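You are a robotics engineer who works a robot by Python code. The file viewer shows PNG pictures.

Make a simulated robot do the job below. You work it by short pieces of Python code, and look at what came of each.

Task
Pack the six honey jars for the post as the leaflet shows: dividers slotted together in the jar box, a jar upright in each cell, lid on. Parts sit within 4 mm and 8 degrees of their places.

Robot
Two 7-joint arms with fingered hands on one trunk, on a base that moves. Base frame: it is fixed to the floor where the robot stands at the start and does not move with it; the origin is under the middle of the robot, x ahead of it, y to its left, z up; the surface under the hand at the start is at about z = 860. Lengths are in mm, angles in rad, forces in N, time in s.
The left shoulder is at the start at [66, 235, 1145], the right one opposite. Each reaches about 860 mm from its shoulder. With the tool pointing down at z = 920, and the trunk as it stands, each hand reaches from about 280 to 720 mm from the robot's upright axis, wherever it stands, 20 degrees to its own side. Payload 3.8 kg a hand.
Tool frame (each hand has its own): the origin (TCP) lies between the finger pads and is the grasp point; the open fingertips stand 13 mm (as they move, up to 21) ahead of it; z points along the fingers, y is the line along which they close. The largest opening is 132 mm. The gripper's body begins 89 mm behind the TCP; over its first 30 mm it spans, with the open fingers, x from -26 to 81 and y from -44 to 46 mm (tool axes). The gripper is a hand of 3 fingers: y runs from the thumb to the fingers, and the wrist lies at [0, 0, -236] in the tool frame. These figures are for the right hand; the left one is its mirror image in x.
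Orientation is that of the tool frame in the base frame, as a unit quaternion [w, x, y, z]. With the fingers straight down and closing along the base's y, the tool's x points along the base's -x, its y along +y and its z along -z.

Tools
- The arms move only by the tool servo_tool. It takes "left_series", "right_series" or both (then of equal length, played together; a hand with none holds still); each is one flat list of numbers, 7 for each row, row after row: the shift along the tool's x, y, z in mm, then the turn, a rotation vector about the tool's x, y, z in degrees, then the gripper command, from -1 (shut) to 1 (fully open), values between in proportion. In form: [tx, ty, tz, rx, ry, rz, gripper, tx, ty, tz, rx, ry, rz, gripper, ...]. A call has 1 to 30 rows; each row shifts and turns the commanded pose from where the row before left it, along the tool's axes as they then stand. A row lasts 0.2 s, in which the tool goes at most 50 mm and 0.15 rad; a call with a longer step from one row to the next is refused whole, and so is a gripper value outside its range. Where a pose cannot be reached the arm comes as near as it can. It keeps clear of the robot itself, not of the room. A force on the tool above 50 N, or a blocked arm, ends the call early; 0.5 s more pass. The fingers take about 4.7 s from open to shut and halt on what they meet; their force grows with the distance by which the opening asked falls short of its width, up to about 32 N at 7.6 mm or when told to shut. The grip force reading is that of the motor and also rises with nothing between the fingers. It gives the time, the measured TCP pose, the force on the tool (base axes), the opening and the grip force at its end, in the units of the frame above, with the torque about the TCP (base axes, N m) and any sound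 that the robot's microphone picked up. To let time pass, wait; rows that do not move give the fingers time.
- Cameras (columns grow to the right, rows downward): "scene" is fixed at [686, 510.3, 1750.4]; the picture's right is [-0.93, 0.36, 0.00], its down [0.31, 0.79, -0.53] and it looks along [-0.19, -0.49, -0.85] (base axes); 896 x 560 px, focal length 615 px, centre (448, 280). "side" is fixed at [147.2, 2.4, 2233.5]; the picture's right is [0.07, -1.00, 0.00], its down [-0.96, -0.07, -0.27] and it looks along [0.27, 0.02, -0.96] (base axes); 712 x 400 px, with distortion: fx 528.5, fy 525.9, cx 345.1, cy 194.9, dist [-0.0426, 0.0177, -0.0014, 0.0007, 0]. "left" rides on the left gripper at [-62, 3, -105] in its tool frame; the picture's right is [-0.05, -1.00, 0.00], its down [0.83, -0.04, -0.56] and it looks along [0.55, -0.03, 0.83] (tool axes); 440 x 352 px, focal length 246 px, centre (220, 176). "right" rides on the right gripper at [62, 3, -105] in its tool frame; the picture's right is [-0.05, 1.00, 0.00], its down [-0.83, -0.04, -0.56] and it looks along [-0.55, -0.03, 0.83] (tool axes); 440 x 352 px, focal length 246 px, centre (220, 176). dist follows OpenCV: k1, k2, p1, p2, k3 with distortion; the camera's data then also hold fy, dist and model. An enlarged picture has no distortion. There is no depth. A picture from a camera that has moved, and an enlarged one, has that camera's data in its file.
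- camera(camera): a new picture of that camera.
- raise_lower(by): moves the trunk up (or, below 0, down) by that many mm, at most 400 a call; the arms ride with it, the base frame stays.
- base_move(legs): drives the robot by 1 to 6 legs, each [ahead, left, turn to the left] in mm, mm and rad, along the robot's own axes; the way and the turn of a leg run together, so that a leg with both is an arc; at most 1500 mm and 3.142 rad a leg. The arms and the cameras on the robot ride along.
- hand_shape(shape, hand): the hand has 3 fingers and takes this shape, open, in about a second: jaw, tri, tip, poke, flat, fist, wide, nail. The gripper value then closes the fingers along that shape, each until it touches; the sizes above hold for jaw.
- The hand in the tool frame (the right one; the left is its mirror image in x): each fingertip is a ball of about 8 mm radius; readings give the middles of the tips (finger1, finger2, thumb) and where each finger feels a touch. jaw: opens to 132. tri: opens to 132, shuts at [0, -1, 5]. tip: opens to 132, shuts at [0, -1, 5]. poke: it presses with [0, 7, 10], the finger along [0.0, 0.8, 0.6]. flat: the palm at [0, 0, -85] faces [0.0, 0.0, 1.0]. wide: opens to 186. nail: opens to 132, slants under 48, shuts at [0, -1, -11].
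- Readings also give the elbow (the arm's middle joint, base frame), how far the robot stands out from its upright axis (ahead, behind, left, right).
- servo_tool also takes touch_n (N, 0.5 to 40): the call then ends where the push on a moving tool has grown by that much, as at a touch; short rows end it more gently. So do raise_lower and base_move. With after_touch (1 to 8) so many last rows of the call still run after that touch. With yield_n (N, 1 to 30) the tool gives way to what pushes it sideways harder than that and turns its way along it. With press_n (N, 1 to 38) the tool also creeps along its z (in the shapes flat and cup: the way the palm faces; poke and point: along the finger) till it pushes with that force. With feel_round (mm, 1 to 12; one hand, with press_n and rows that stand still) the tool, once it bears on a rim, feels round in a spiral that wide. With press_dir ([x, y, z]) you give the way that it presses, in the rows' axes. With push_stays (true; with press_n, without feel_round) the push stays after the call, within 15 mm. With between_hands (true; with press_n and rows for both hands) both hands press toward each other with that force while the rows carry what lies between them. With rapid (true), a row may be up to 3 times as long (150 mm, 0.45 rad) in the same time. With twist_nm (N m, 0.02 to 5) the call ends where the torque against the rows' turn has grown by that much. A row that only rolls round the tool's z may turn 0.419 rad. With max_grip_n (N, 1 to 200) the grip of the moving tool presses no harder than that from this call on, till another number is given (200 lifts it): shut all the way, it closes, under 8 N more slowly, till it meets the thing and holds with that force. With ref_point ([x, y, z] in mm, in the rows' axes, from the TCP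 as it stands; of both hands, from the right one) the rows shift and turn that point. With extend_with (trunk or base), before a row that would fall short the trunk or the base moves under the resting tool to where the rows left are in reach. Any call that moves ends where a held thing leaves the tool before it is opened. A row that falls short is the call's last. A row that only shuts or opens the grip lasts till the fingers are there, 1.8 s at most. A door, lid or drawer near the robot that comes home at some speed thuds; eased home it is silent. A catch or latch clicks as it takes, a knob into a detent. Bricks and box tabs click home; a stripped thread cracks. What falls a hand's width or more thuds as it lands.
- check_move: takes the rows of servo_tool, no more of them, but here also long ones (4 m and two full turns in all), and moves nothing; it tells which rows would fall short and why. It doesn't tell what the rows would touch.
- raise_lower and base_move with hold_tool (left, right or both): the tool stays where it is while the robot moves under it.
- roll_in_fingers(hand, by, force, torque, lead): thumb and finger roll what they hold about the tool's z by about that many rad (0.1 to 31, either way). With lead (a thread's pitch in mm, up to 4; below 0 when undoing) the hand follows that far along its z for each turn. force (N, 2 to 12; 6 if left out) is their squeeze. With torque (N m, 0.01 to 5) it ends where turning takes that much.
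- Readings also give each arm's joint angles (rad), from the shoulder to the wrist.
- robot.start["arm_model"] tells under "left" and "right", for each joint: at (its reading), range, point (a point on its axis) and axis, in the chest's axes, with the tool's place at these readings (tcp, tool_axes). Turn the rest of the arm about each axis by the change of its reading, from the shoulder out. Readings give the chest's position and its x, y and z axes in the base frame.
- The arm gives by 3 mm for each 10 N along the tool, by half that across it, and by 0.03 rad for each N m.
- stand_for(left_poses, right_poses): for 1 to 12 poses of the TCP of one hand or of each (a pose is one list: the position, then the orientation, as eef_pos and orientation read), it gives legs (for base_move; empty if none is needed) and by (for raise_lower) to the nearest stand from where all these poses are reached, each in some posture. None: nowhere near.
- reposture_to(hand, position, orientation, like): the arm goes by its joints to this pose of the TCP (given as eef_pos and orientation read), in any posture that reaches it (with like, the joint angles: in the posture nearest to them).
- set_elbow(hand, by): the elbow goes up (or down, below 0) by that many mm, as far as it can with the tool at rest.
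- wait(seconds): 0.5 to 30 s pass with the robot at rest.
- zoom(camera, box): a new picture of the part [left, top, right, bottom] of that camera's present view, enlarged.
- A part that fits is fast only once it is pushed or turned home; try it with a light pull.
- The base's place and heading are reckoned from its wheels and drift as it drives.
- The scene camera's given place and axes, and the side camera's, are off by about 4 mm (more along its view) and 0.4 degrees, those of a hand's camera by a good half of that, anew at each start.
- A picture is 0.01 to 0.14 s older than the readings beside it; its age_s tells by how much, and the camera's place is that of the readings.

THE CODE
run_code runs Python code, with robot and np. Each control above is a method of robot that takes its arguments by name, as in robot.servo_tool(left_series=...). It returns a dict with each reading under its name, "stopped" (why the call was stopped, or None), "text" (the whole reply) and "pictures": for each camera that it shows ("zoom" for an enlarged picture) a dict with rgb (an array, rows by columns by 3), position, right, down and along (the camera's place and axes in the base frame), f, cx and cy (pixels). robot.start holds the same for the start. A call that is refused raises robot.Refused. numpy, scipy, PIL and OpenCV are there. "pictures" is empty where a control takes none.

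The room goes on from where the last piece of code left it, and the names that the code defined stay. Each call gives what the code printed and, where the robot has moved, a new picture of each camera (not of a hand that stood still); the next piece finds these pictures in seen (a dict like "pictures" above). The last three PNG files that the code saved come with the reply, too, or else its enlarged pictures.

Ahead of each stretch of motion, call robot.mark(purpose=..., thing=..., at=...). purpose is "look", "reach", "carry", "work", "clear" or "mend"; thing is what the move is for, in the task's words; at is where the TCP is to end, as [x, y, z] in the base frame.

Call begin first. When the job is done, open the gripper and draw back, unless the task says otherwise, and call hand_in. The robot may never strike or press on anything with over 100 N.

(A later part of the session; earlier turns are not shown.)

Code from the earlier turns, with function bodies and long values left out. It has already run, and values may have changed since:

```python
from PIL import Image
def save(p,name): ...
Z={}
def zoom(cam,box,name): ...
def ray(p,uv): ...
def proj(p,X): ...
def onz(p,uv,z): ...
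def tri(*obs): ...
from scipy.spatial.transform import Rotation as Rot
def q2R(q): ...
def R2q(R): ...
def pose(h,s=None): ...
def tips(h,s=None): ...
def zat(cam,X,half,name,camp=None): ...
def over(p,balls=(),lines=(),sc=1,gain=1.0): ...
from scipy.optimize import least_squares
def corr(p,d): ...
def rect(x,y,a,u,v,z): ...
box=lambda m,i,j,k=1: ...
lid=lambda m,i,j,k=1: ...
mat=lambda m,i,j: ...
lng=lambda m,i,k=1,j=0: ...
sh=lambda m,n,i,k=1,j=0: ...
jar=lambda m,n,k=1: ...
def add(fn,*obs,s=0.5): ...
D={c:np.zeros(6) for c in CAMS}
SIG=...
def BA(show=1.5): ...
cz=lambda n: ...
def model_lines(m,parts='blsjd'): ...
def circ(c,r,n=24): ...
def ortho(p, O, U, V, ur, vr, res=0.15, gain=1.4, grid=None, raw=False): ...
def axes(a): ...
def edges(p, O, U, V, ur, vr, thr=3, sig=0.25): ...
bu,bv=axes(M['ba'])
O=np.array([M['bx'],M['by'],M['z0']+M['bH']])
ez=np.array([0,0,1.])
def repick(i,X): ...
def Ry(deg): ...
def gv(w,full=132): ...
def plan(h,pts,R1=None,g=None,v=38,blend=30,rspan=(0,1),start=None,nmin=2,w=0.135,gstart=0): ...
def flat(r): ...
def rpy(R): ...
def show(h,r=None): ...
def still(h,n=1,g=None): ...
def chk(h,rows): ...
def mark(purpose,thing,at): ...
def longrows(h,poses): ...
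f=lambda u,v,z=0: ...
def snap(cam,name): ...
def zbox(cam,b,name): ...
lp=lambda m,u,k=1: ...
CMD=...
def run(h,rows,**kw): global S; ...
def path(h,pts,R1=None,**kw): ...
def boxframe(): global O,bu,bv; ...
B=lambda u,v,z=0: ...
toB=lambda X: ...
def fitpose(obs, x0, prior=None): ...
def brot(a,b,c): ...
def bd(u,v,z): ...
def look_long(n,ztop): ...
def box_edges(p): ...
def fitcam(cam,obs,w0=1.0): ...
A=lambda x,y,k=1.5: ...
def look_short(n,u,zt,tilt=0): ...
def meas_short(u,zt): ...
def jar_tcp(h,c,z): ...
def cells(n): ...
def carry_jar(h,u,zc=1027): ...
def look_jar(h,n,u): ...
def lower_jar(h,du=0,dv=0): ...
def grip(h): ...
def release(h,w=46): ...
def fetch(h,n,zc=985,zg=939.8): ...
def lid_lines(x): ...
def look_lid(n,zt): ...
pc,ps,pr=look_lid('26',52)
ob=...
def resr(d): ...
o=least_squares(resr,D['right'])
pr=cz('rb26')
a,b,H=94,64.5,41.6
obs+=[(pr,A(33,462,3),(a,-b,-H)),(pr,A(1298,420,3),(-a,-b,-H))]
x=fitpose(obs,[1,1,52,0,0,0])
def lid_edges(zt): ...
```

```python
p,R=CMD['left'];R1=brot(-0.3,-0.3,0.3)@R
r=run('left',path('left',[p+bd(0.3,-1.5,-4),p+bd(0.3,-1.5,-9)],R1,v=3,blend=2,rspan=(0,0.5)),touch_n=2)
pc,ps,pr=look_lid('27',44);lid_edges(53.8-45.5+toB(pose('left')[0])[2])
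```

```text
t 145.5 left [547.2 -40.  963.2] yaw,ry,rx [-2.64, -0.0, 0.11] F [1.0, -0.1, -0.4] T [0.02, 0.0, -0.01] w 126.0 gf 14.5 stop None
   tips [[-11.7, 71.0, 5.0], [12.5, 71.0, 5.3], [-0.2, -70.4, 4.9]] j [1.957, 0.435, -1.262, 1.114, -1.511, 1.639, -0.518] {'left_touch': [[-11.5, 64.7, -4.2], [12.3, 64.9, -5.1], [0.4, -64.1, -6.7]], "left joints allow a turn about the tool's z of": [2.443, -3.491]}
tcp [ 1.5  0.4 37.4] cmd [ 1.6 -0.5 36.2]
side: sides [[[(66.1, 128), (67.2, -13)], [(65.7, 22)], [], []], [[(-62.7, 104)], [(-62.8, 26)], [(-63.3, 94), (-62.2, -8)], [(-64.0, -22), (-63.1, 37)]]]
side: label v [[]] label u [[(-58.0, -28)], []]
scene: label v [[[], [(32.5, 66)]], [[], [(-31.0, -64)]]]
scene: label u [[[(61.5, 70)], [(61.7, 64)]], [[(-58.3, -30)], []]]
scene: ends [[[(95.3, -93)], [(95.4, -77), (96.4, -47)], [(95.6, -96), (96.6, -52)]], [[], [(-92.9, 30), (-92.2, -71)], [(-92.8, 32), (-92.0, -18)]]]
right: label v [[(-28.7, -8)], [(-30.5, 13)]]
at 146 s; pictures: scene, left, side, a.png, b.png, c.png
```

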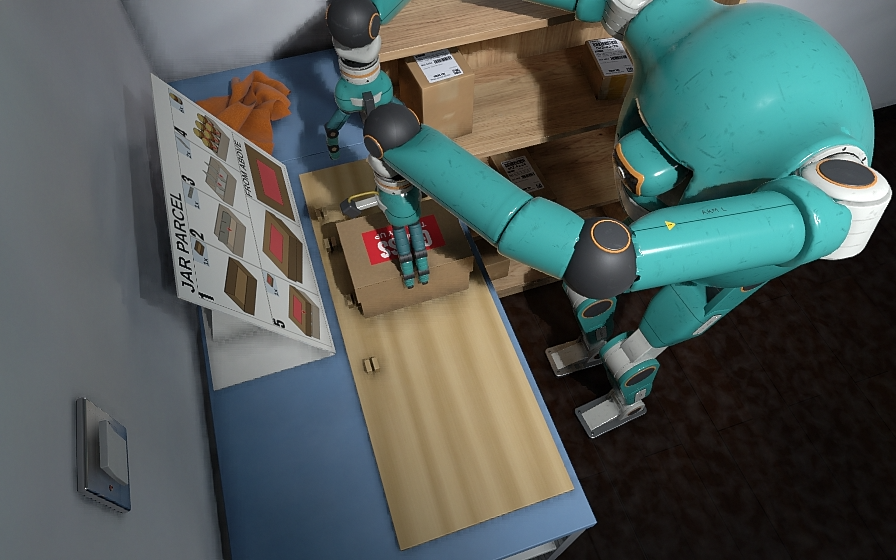

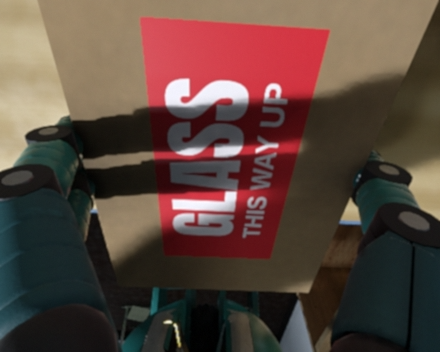

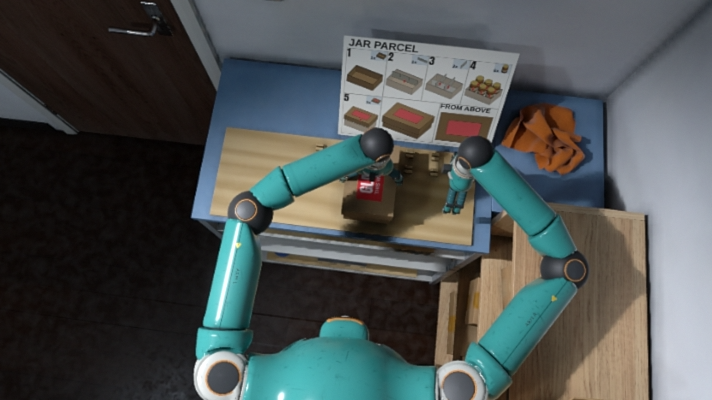

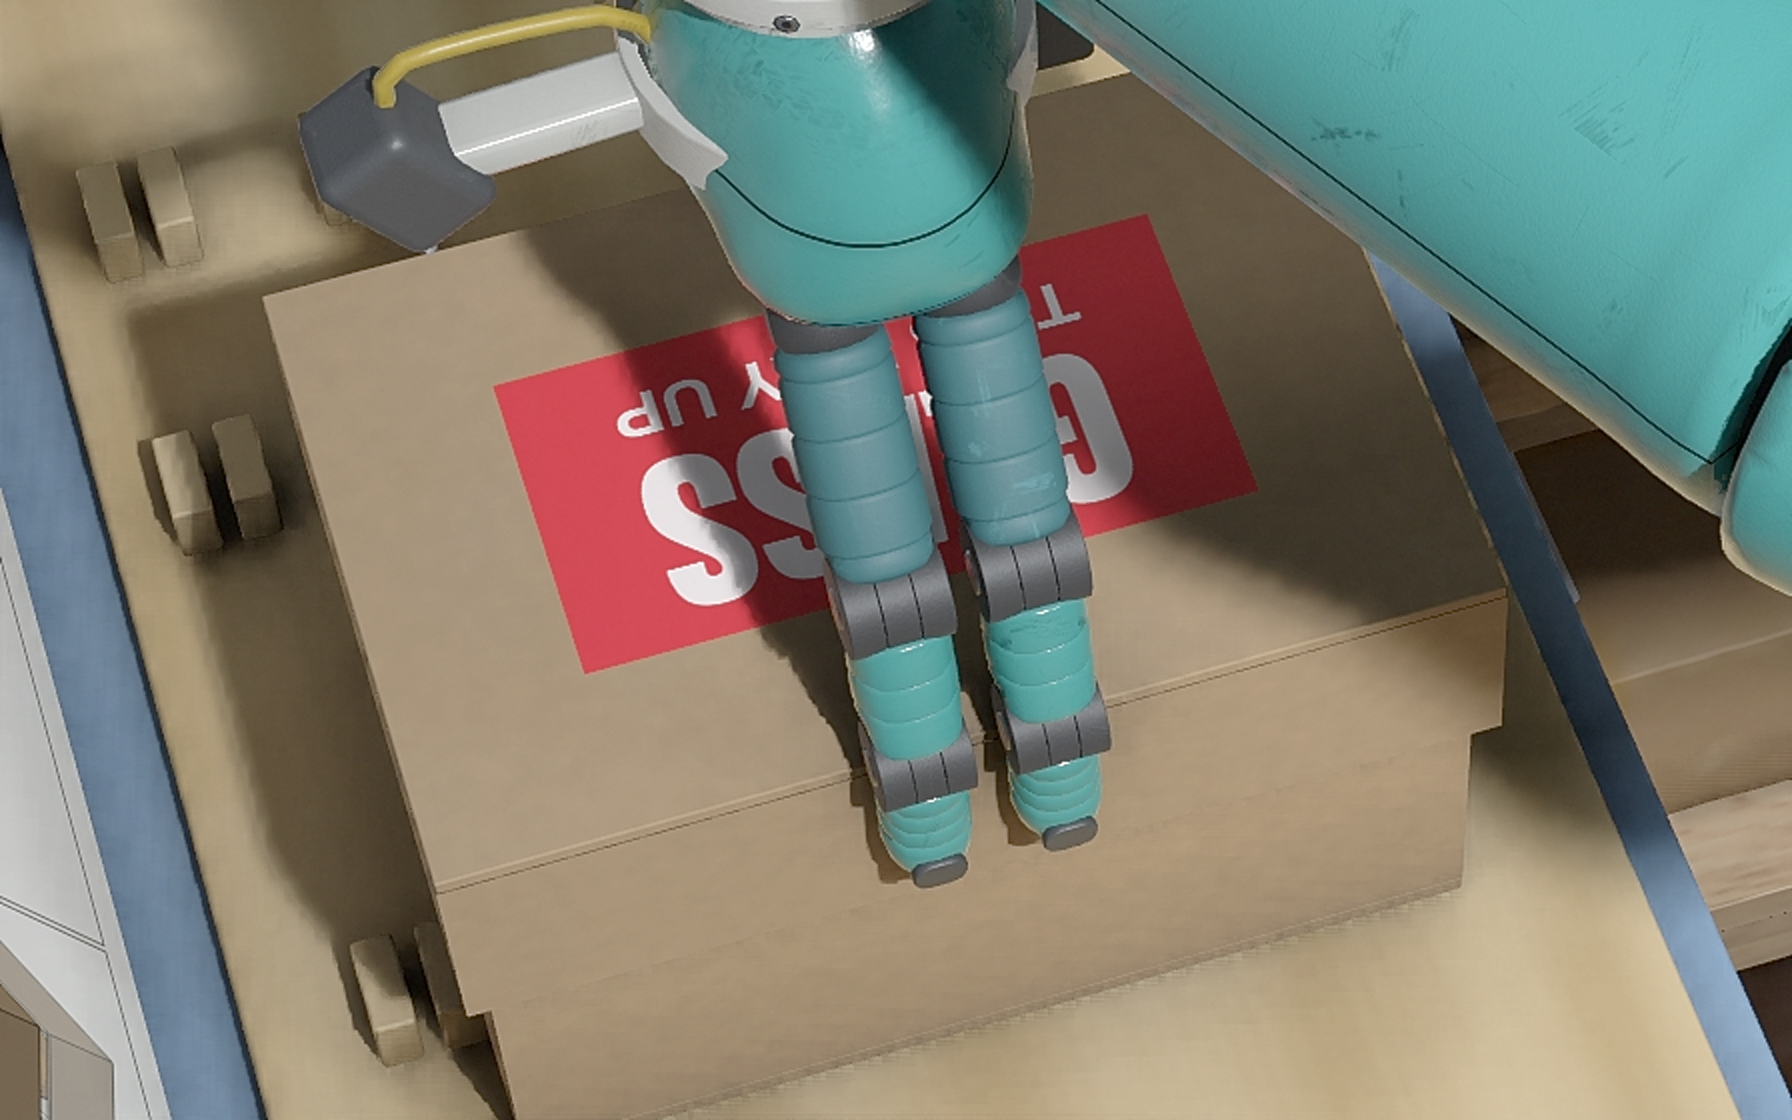

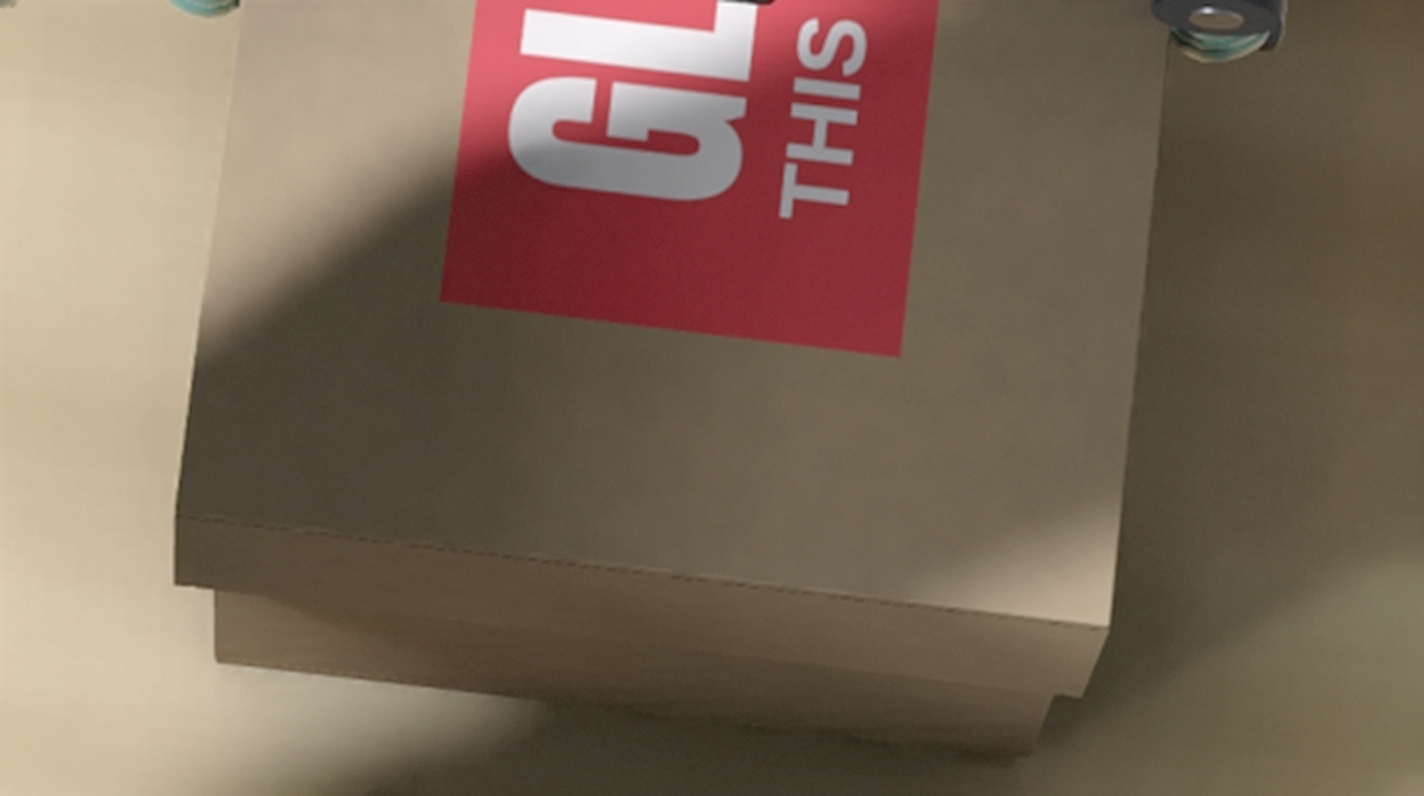

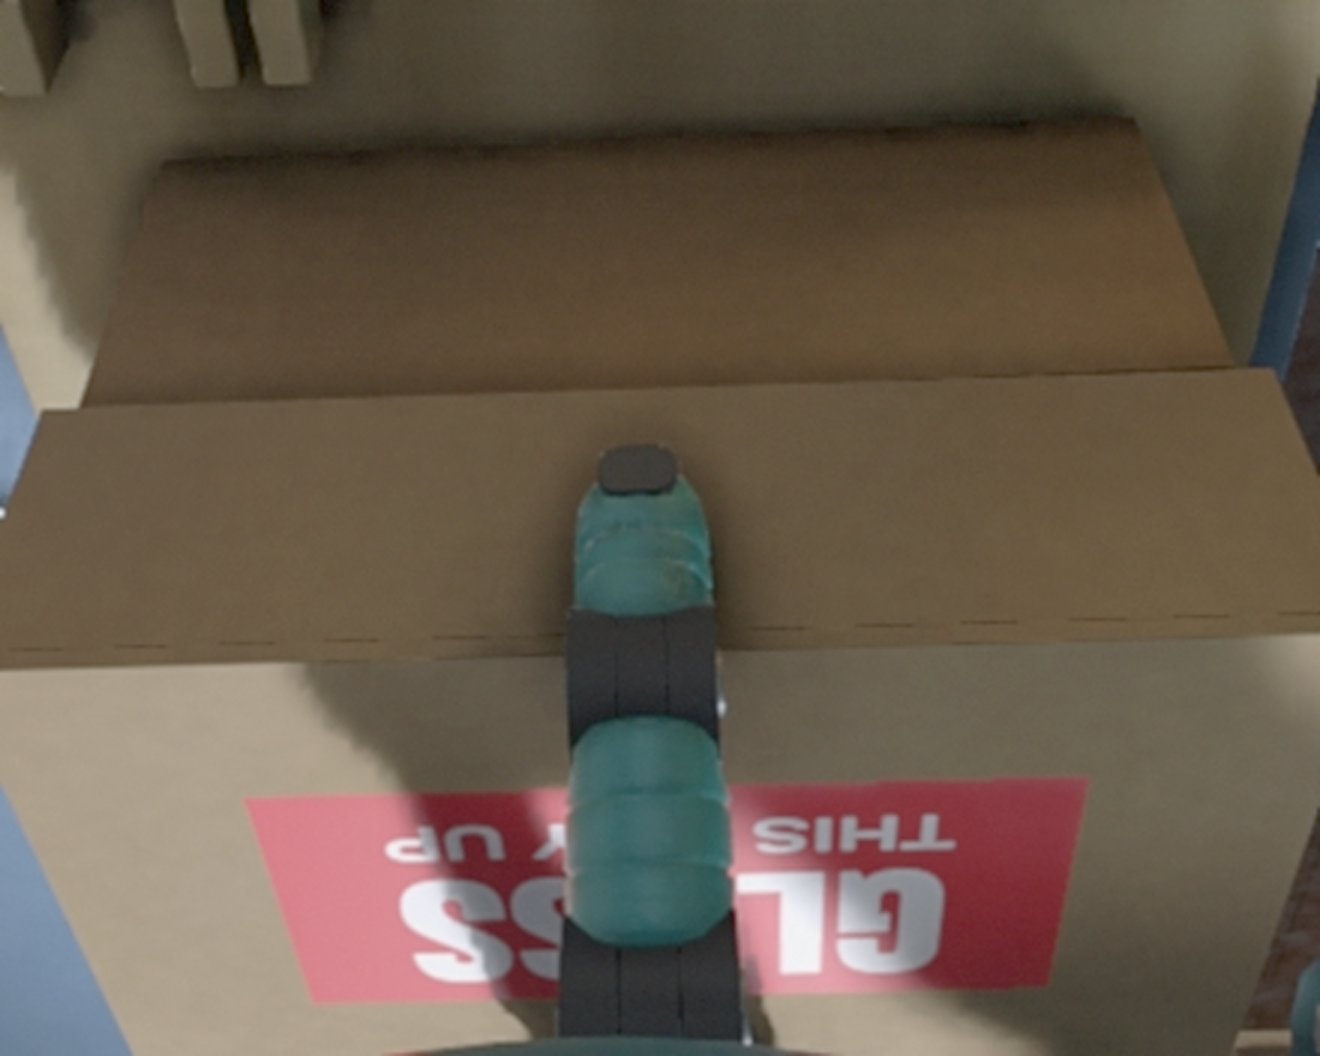

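```python
p,R=CMD['left'];R1=brot(-0.1,0,0.2)@R;p1=p+bd(-0.1,-0.5,-29)
mark('work','lid',[p1[0],p1[1],940])
r=run('left',path('left',[p+bd(-0.1,-0.5,-1),p1],R1,v=1.6,blend=1,rspan=(0,0.08)),touch_n=4)
CMD['left']=(np.r_[p1[:2],pose('left')[0][2]],R1)
zt=7.5+toB(pose('left')[0])[2];print(zt)
pc,ps,pr=look_lid('28',zt);lid_edges(zt)
```

```text
cmd reset; wanted [547.1 -41.4 933. ]
t 149.9 left [548.1 -39.9 937.7] yaw,ry,rx [-2.18, -0.11, -0.12] F [0.7, 0.0, 0.7] T [0.03, -0.04, -0.02] w 125.9 gf 15.0 stop stopped in row 20 (left hand): the force on the tool changed by as much as was asked; the commanded pose now lies on the row's line, as far along as the tool got
   tips [[-11.7, 71.0, 5.0], [12.5, 71.0, 5.3], [0.0, -72.8, 4.3]] j [1.92, 0.429, -1.278, 1.126, -1.536, 1.597, -0.504] {'left_touch': [[-10.4, 63.9, -3.7], [12.7, 63.8, -3.8], [0.3, -64.7, -8.0]], "left joints allow a turn about the tool's z of": [2.443, -3.491], 'stopped in row 20 (left hand)': "the force on the tool changed by as much as was asked; the commanded pose now lies on the row's line, as far along as the tool got"}
19.35836141844993
tcp [ 2.4  0.6 11.9] cmd [ 1.5 -1.  11.9]
side: sides [[[(64.1, 122), (65.2, -13)], [(63.9, 18)], [], []], [[(-64.8, 110), (-63.8, -9)], [(-64.7, 27)], [(-64.4, 96)], [(-64.1, 46)]]]
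side: label v [[]] label u [[(-57.4, -27)], []]
scene: label v [[[], [(30.6, 66)]], [[], [(-33.3, -62)]]]
scene: label u [[[(61.7, 66)], [(61.5, 56)]], [[], []]]
scene: ends [[[(95.7, -74)], [(95.4, -82), (96.8, -52)], [(95.2, -91), (96.6, -69)]], [[], [], []]]
right: label v [[], [(-28.6, 12)]]
at 150 s; pictures: scene, left, side, a.png, b.png, c.png
```

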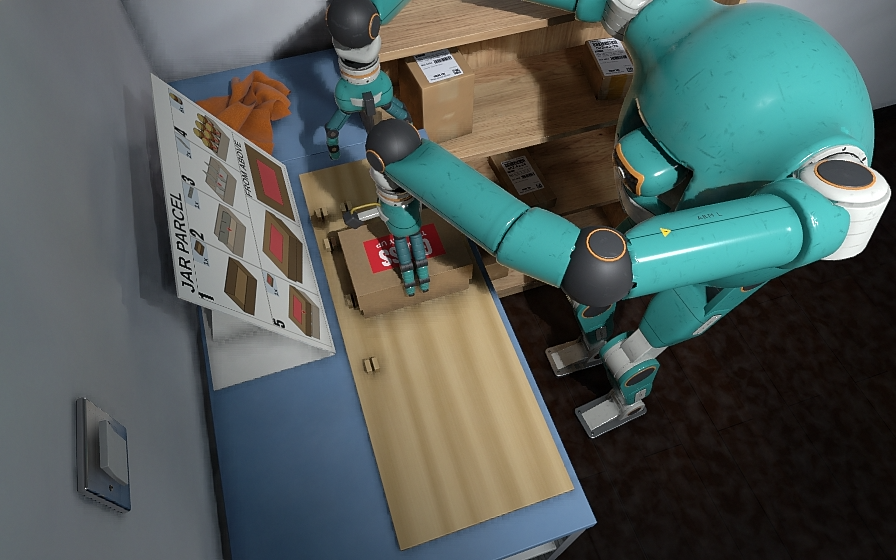

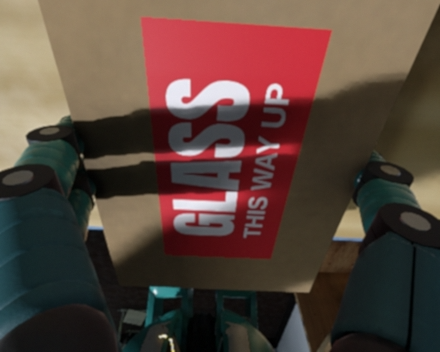

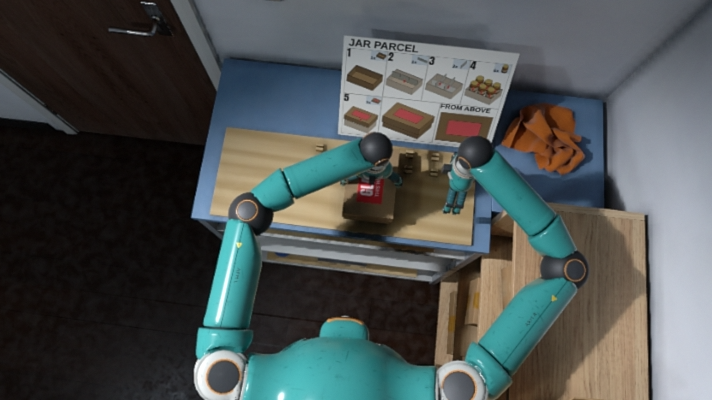

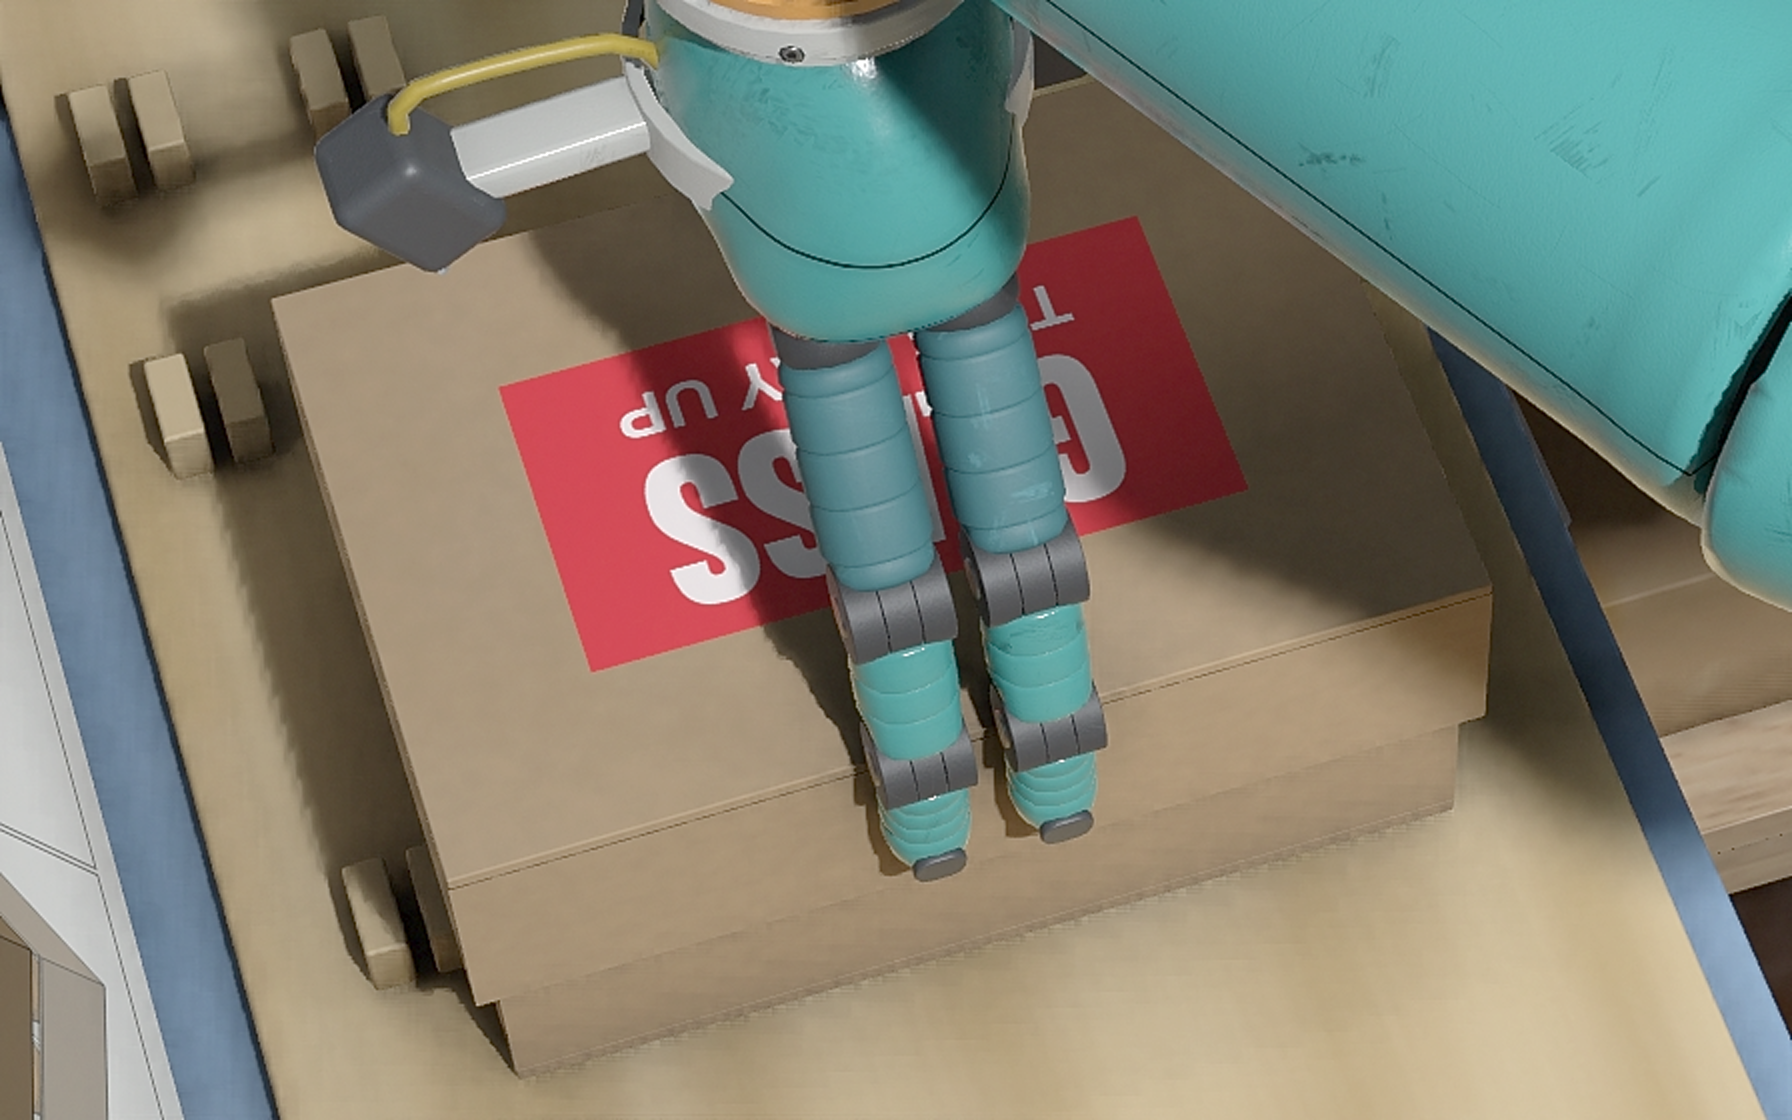

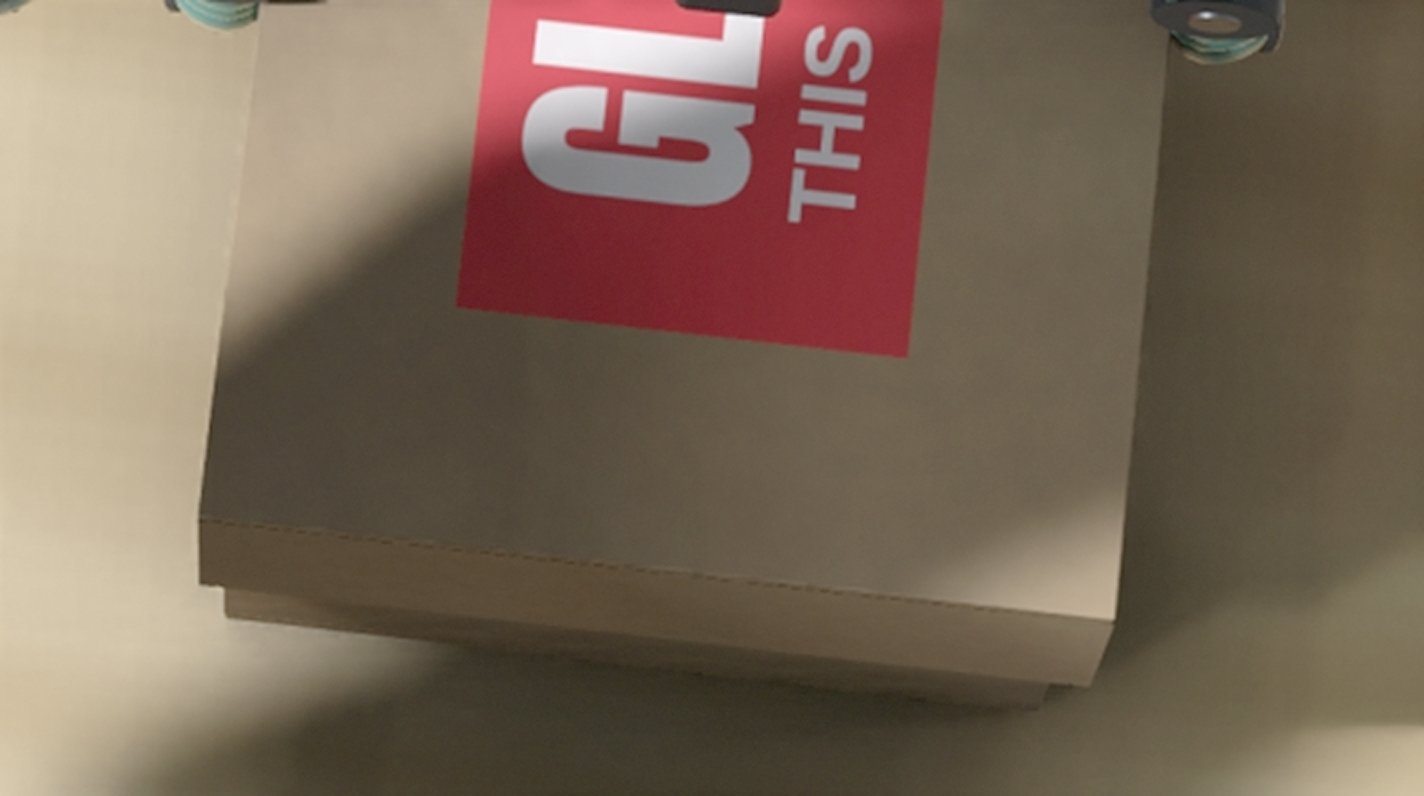

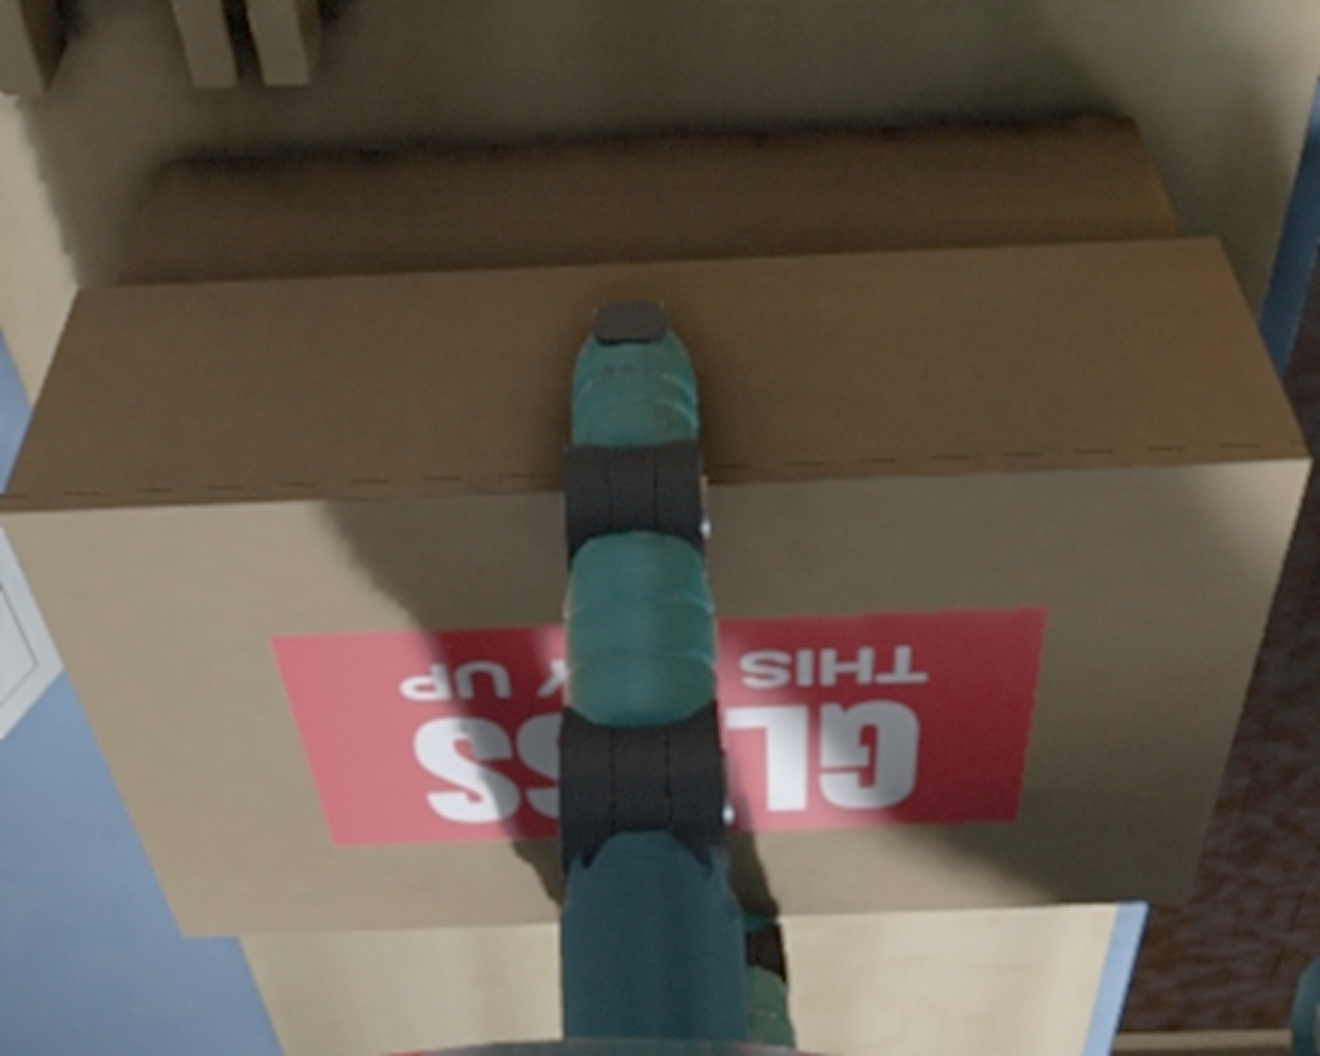

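```python
obs=[(pc,A(272,299,2),(a,-b,0)),(pc,A(447,880,2),(a,b,0)),(pc,A(1492,584,2),(-a,b,0)),(pc,A(478,1004,2),(a,b,-H)),(pc,A(1486,716,2),(-a,b,-H))]
obs+=[(ps,A(199,514,2),(-a,b,0)),(ps,A(1115,620,2),(-a,-b,0)),(ps,A(200,583,2),(-a,b,-H)),(ps,A(1090,687,2),(-a,-b,-H))]
obs+=[(pr,A(78,289,3),(a,-b,-H)),(pr,A(1218,238,3),(-a,-b,-H)),(pr,A(1310,459,3),(-a,-b,0))]
x=fitpose(obs,[1,1,22,0,0,0])
r=run('left',still('left',5),press_n=8)
print(r['text'][-400:])
snap('right','r29');zbox('right',[125,190,325,350],'rb29');Image.fromarray(over(cz('rb29'),[],lid_lines(x),sc=3,gain=1.7)).save('a.png')
```

```text
pose [1.69, -0.55, 20.34, 0.01, 0.17, 0.02] res [-0.21, -0.1, -0.36, 0.39, 0.3, 0.28, -0.49, -0.17, 0.05, -0.54, 0.0, 0.35, 0.28, 0.5, -0.1, 0.24, 0.04, 0.26, 0.25, 0.06, -0.18, 0.77, -0.65, -0.25]
cmd reset; wanted [547.1 -41.4 937.7]
t 151.1 left [548.  -40.3 936.4] yaw,ry,rx [-2.06, -0.22, -0.23] F [0.4, 0.8, 8.6] T [0.17, 0.01, 0.0] w 125.9 gf 15.4 stop None
   tips [[-11.7, 71.0, 5.0], [12.5, 71.0, 5.3], [0.0, -72.8, 4.3]] j [1.918, 0.428, -1.279, 1.124, -1.538, 1.595, -0.506] {'left_mean force': [0.3, -0.17, 6.06], 'left_touch': [[-11.3, 64.4, -4.6], [12.3, 63.8, -3.9], [-0.3, -65.1, -8.2]], 'right_mean force': [-0.05, 0.07, 0.13], "left joints allow a turn about the tool's z of": [2.443, -3.491]}
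 angles: [1.674, 1.138, -1.03, 1.585, 1.637, -1.747, -2.26]
right_elbow: [317.8, -437.7, 1167.4]
left joints allow a turn about the tool's z of: [2.443, -3.491]
trunk travel left (down, up): [-433.0, 49.0]
robot x, y, heading: [0.4, -1.9, -0.003]
stands out: [635.0, 280.0, 305.0, 508.0]
chest position: [18.2, 0.2, 1135.8]
chest axes: [[0.9479, 0.0, -0.3187], [0.0, 1.0, 0.0], [0.3187, 0.0, 0.9479]]
at 151 s; pictures: scene, side, a.png
```

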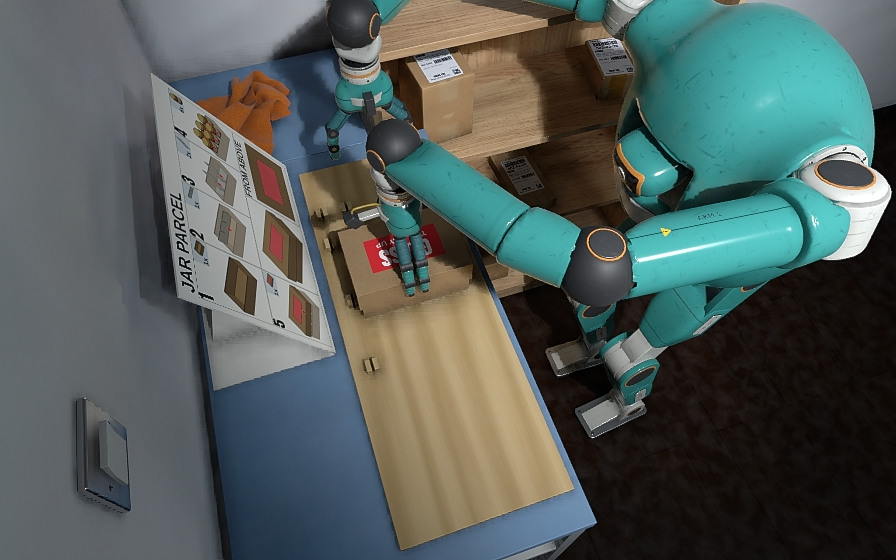

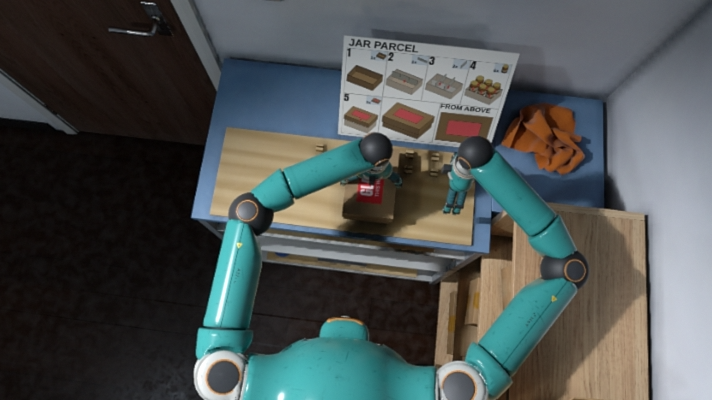

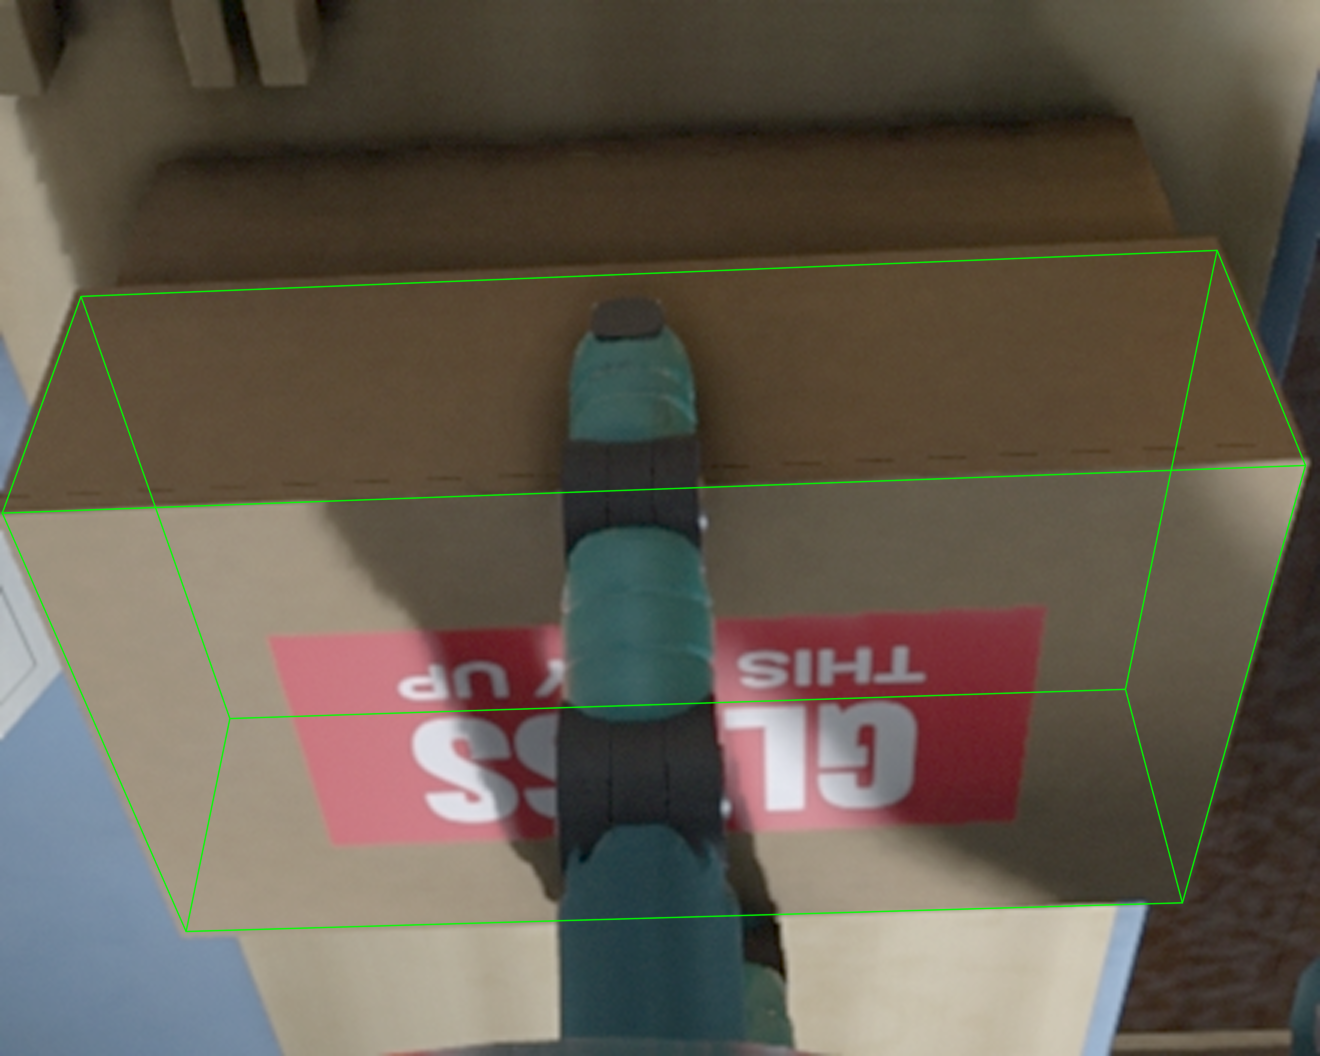

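```python
mark('clear','lid',[480,200,1050])
r=run('left',still('left',1,gv(150,186)))
p,R=pose('left');CMD['left']=(p,R)
r=run('left',path('left',[[p[0],p[1],1020],[480,200,1050]],R,g=1,v=34,blend=[(50,60)]))
zat('scene',B(0,10,-10),62,'c30');zat('side',B(0,0,0),42,'s30');pc,ps=cz('c30'),cz('s30')
Image.fromarray(np.hstack([over(pc,[],lid_lines(x)[0::3],gain=1.2),over(ps,[],lid_lines(x)[0::3],sc=560/398,gain=1.2)[:560,200:800]])).save('a.png')
```

```text
t 153.5 left [547.5 -39.9 936.7] yaw,ry,rx [-2.06, 0.01, -0.34] F [-0.8, -0.2, 0.8] T [-0.03, 0.0, 0.0] w 147.7 gf 0.1 stop None
   tips [[-11.8, 82.7, 0.2], [11.9, 83.6, 0.0], [-0.5, -83.8, -0.5]] j [1.918, 0.431, -1.276, 1.127, -1.534, 1.597, -0.504] {'left_mean force': [-0.01, -0.21, 0.09], 'right_mean force': [-0.02, -0.03, -0.05], "left joints allow a turn about the tool's z of": [2.443, -3.491]}
t 156.4 left [ 480.1  199.2 1046.1] yaw,ry,rx [-2.18, 0.01, -0.34] F [-0.1, -0.8, 0.4] T [-0.05, -0.04, -0.02] w 184.9 gf 0.0 stop None
   tips [[-12.3, 102.3, -12.2], [11.5, 101.5, -11.9], [-0.9, -100.7, -15.6]] j [1.843, 1.189, -1.077, 1.773, -1.337, 1.78, -0.564] {"left joints allow a turn about the tool's z of": [2.443, -3.665]}
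at 156 s; pictures: scene, left, side, a.png
```

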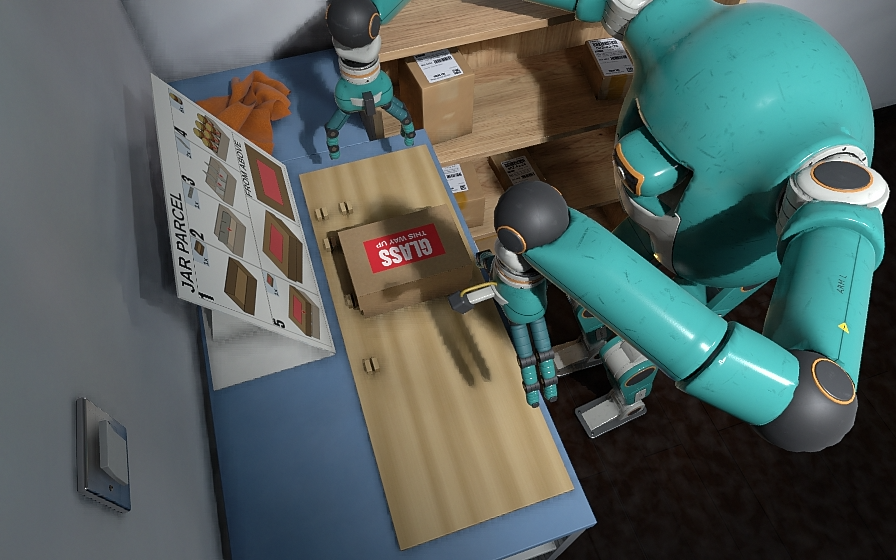

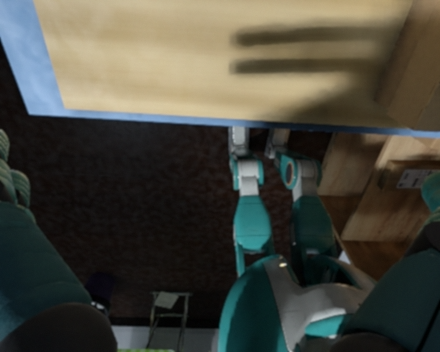

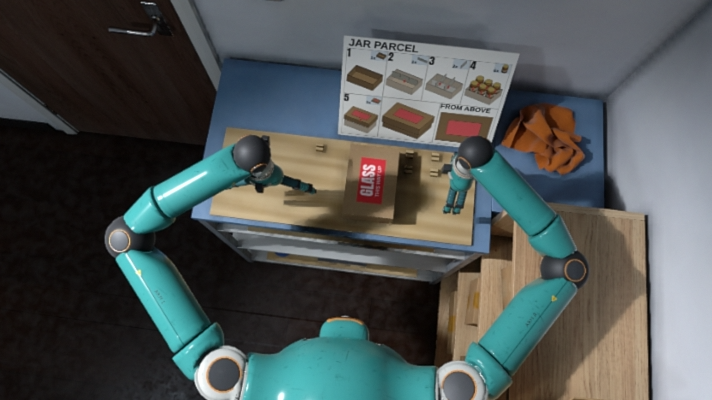

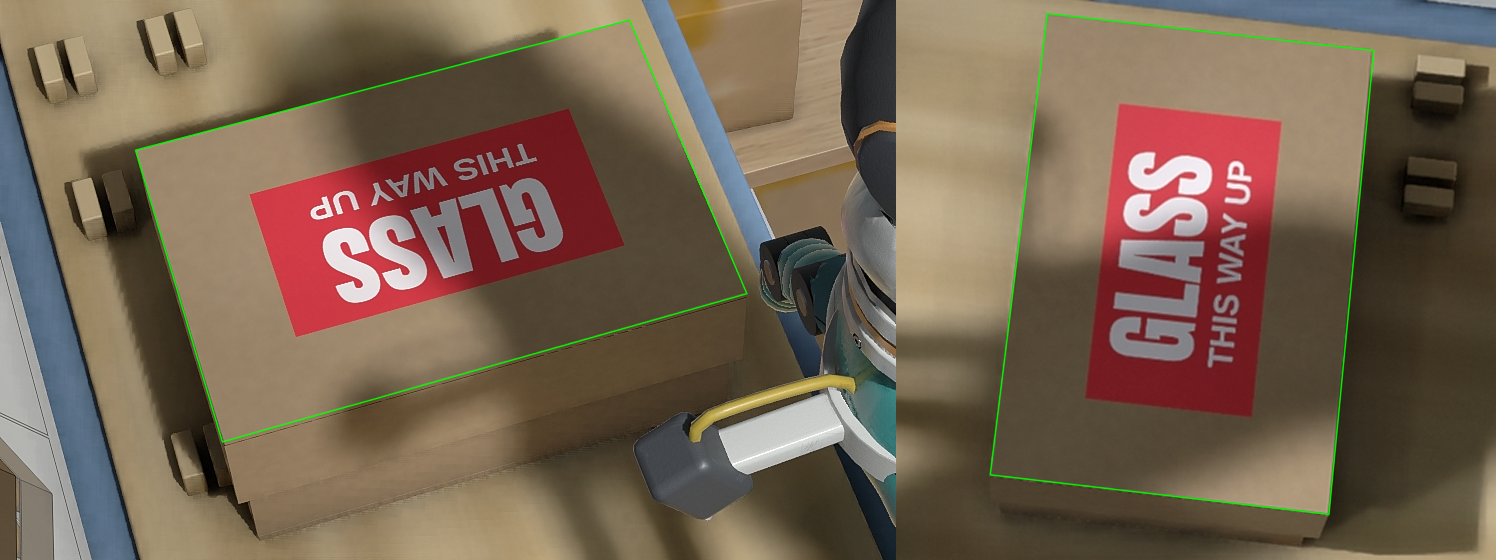

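Request:
hand_in()

```text
Handed in.
```

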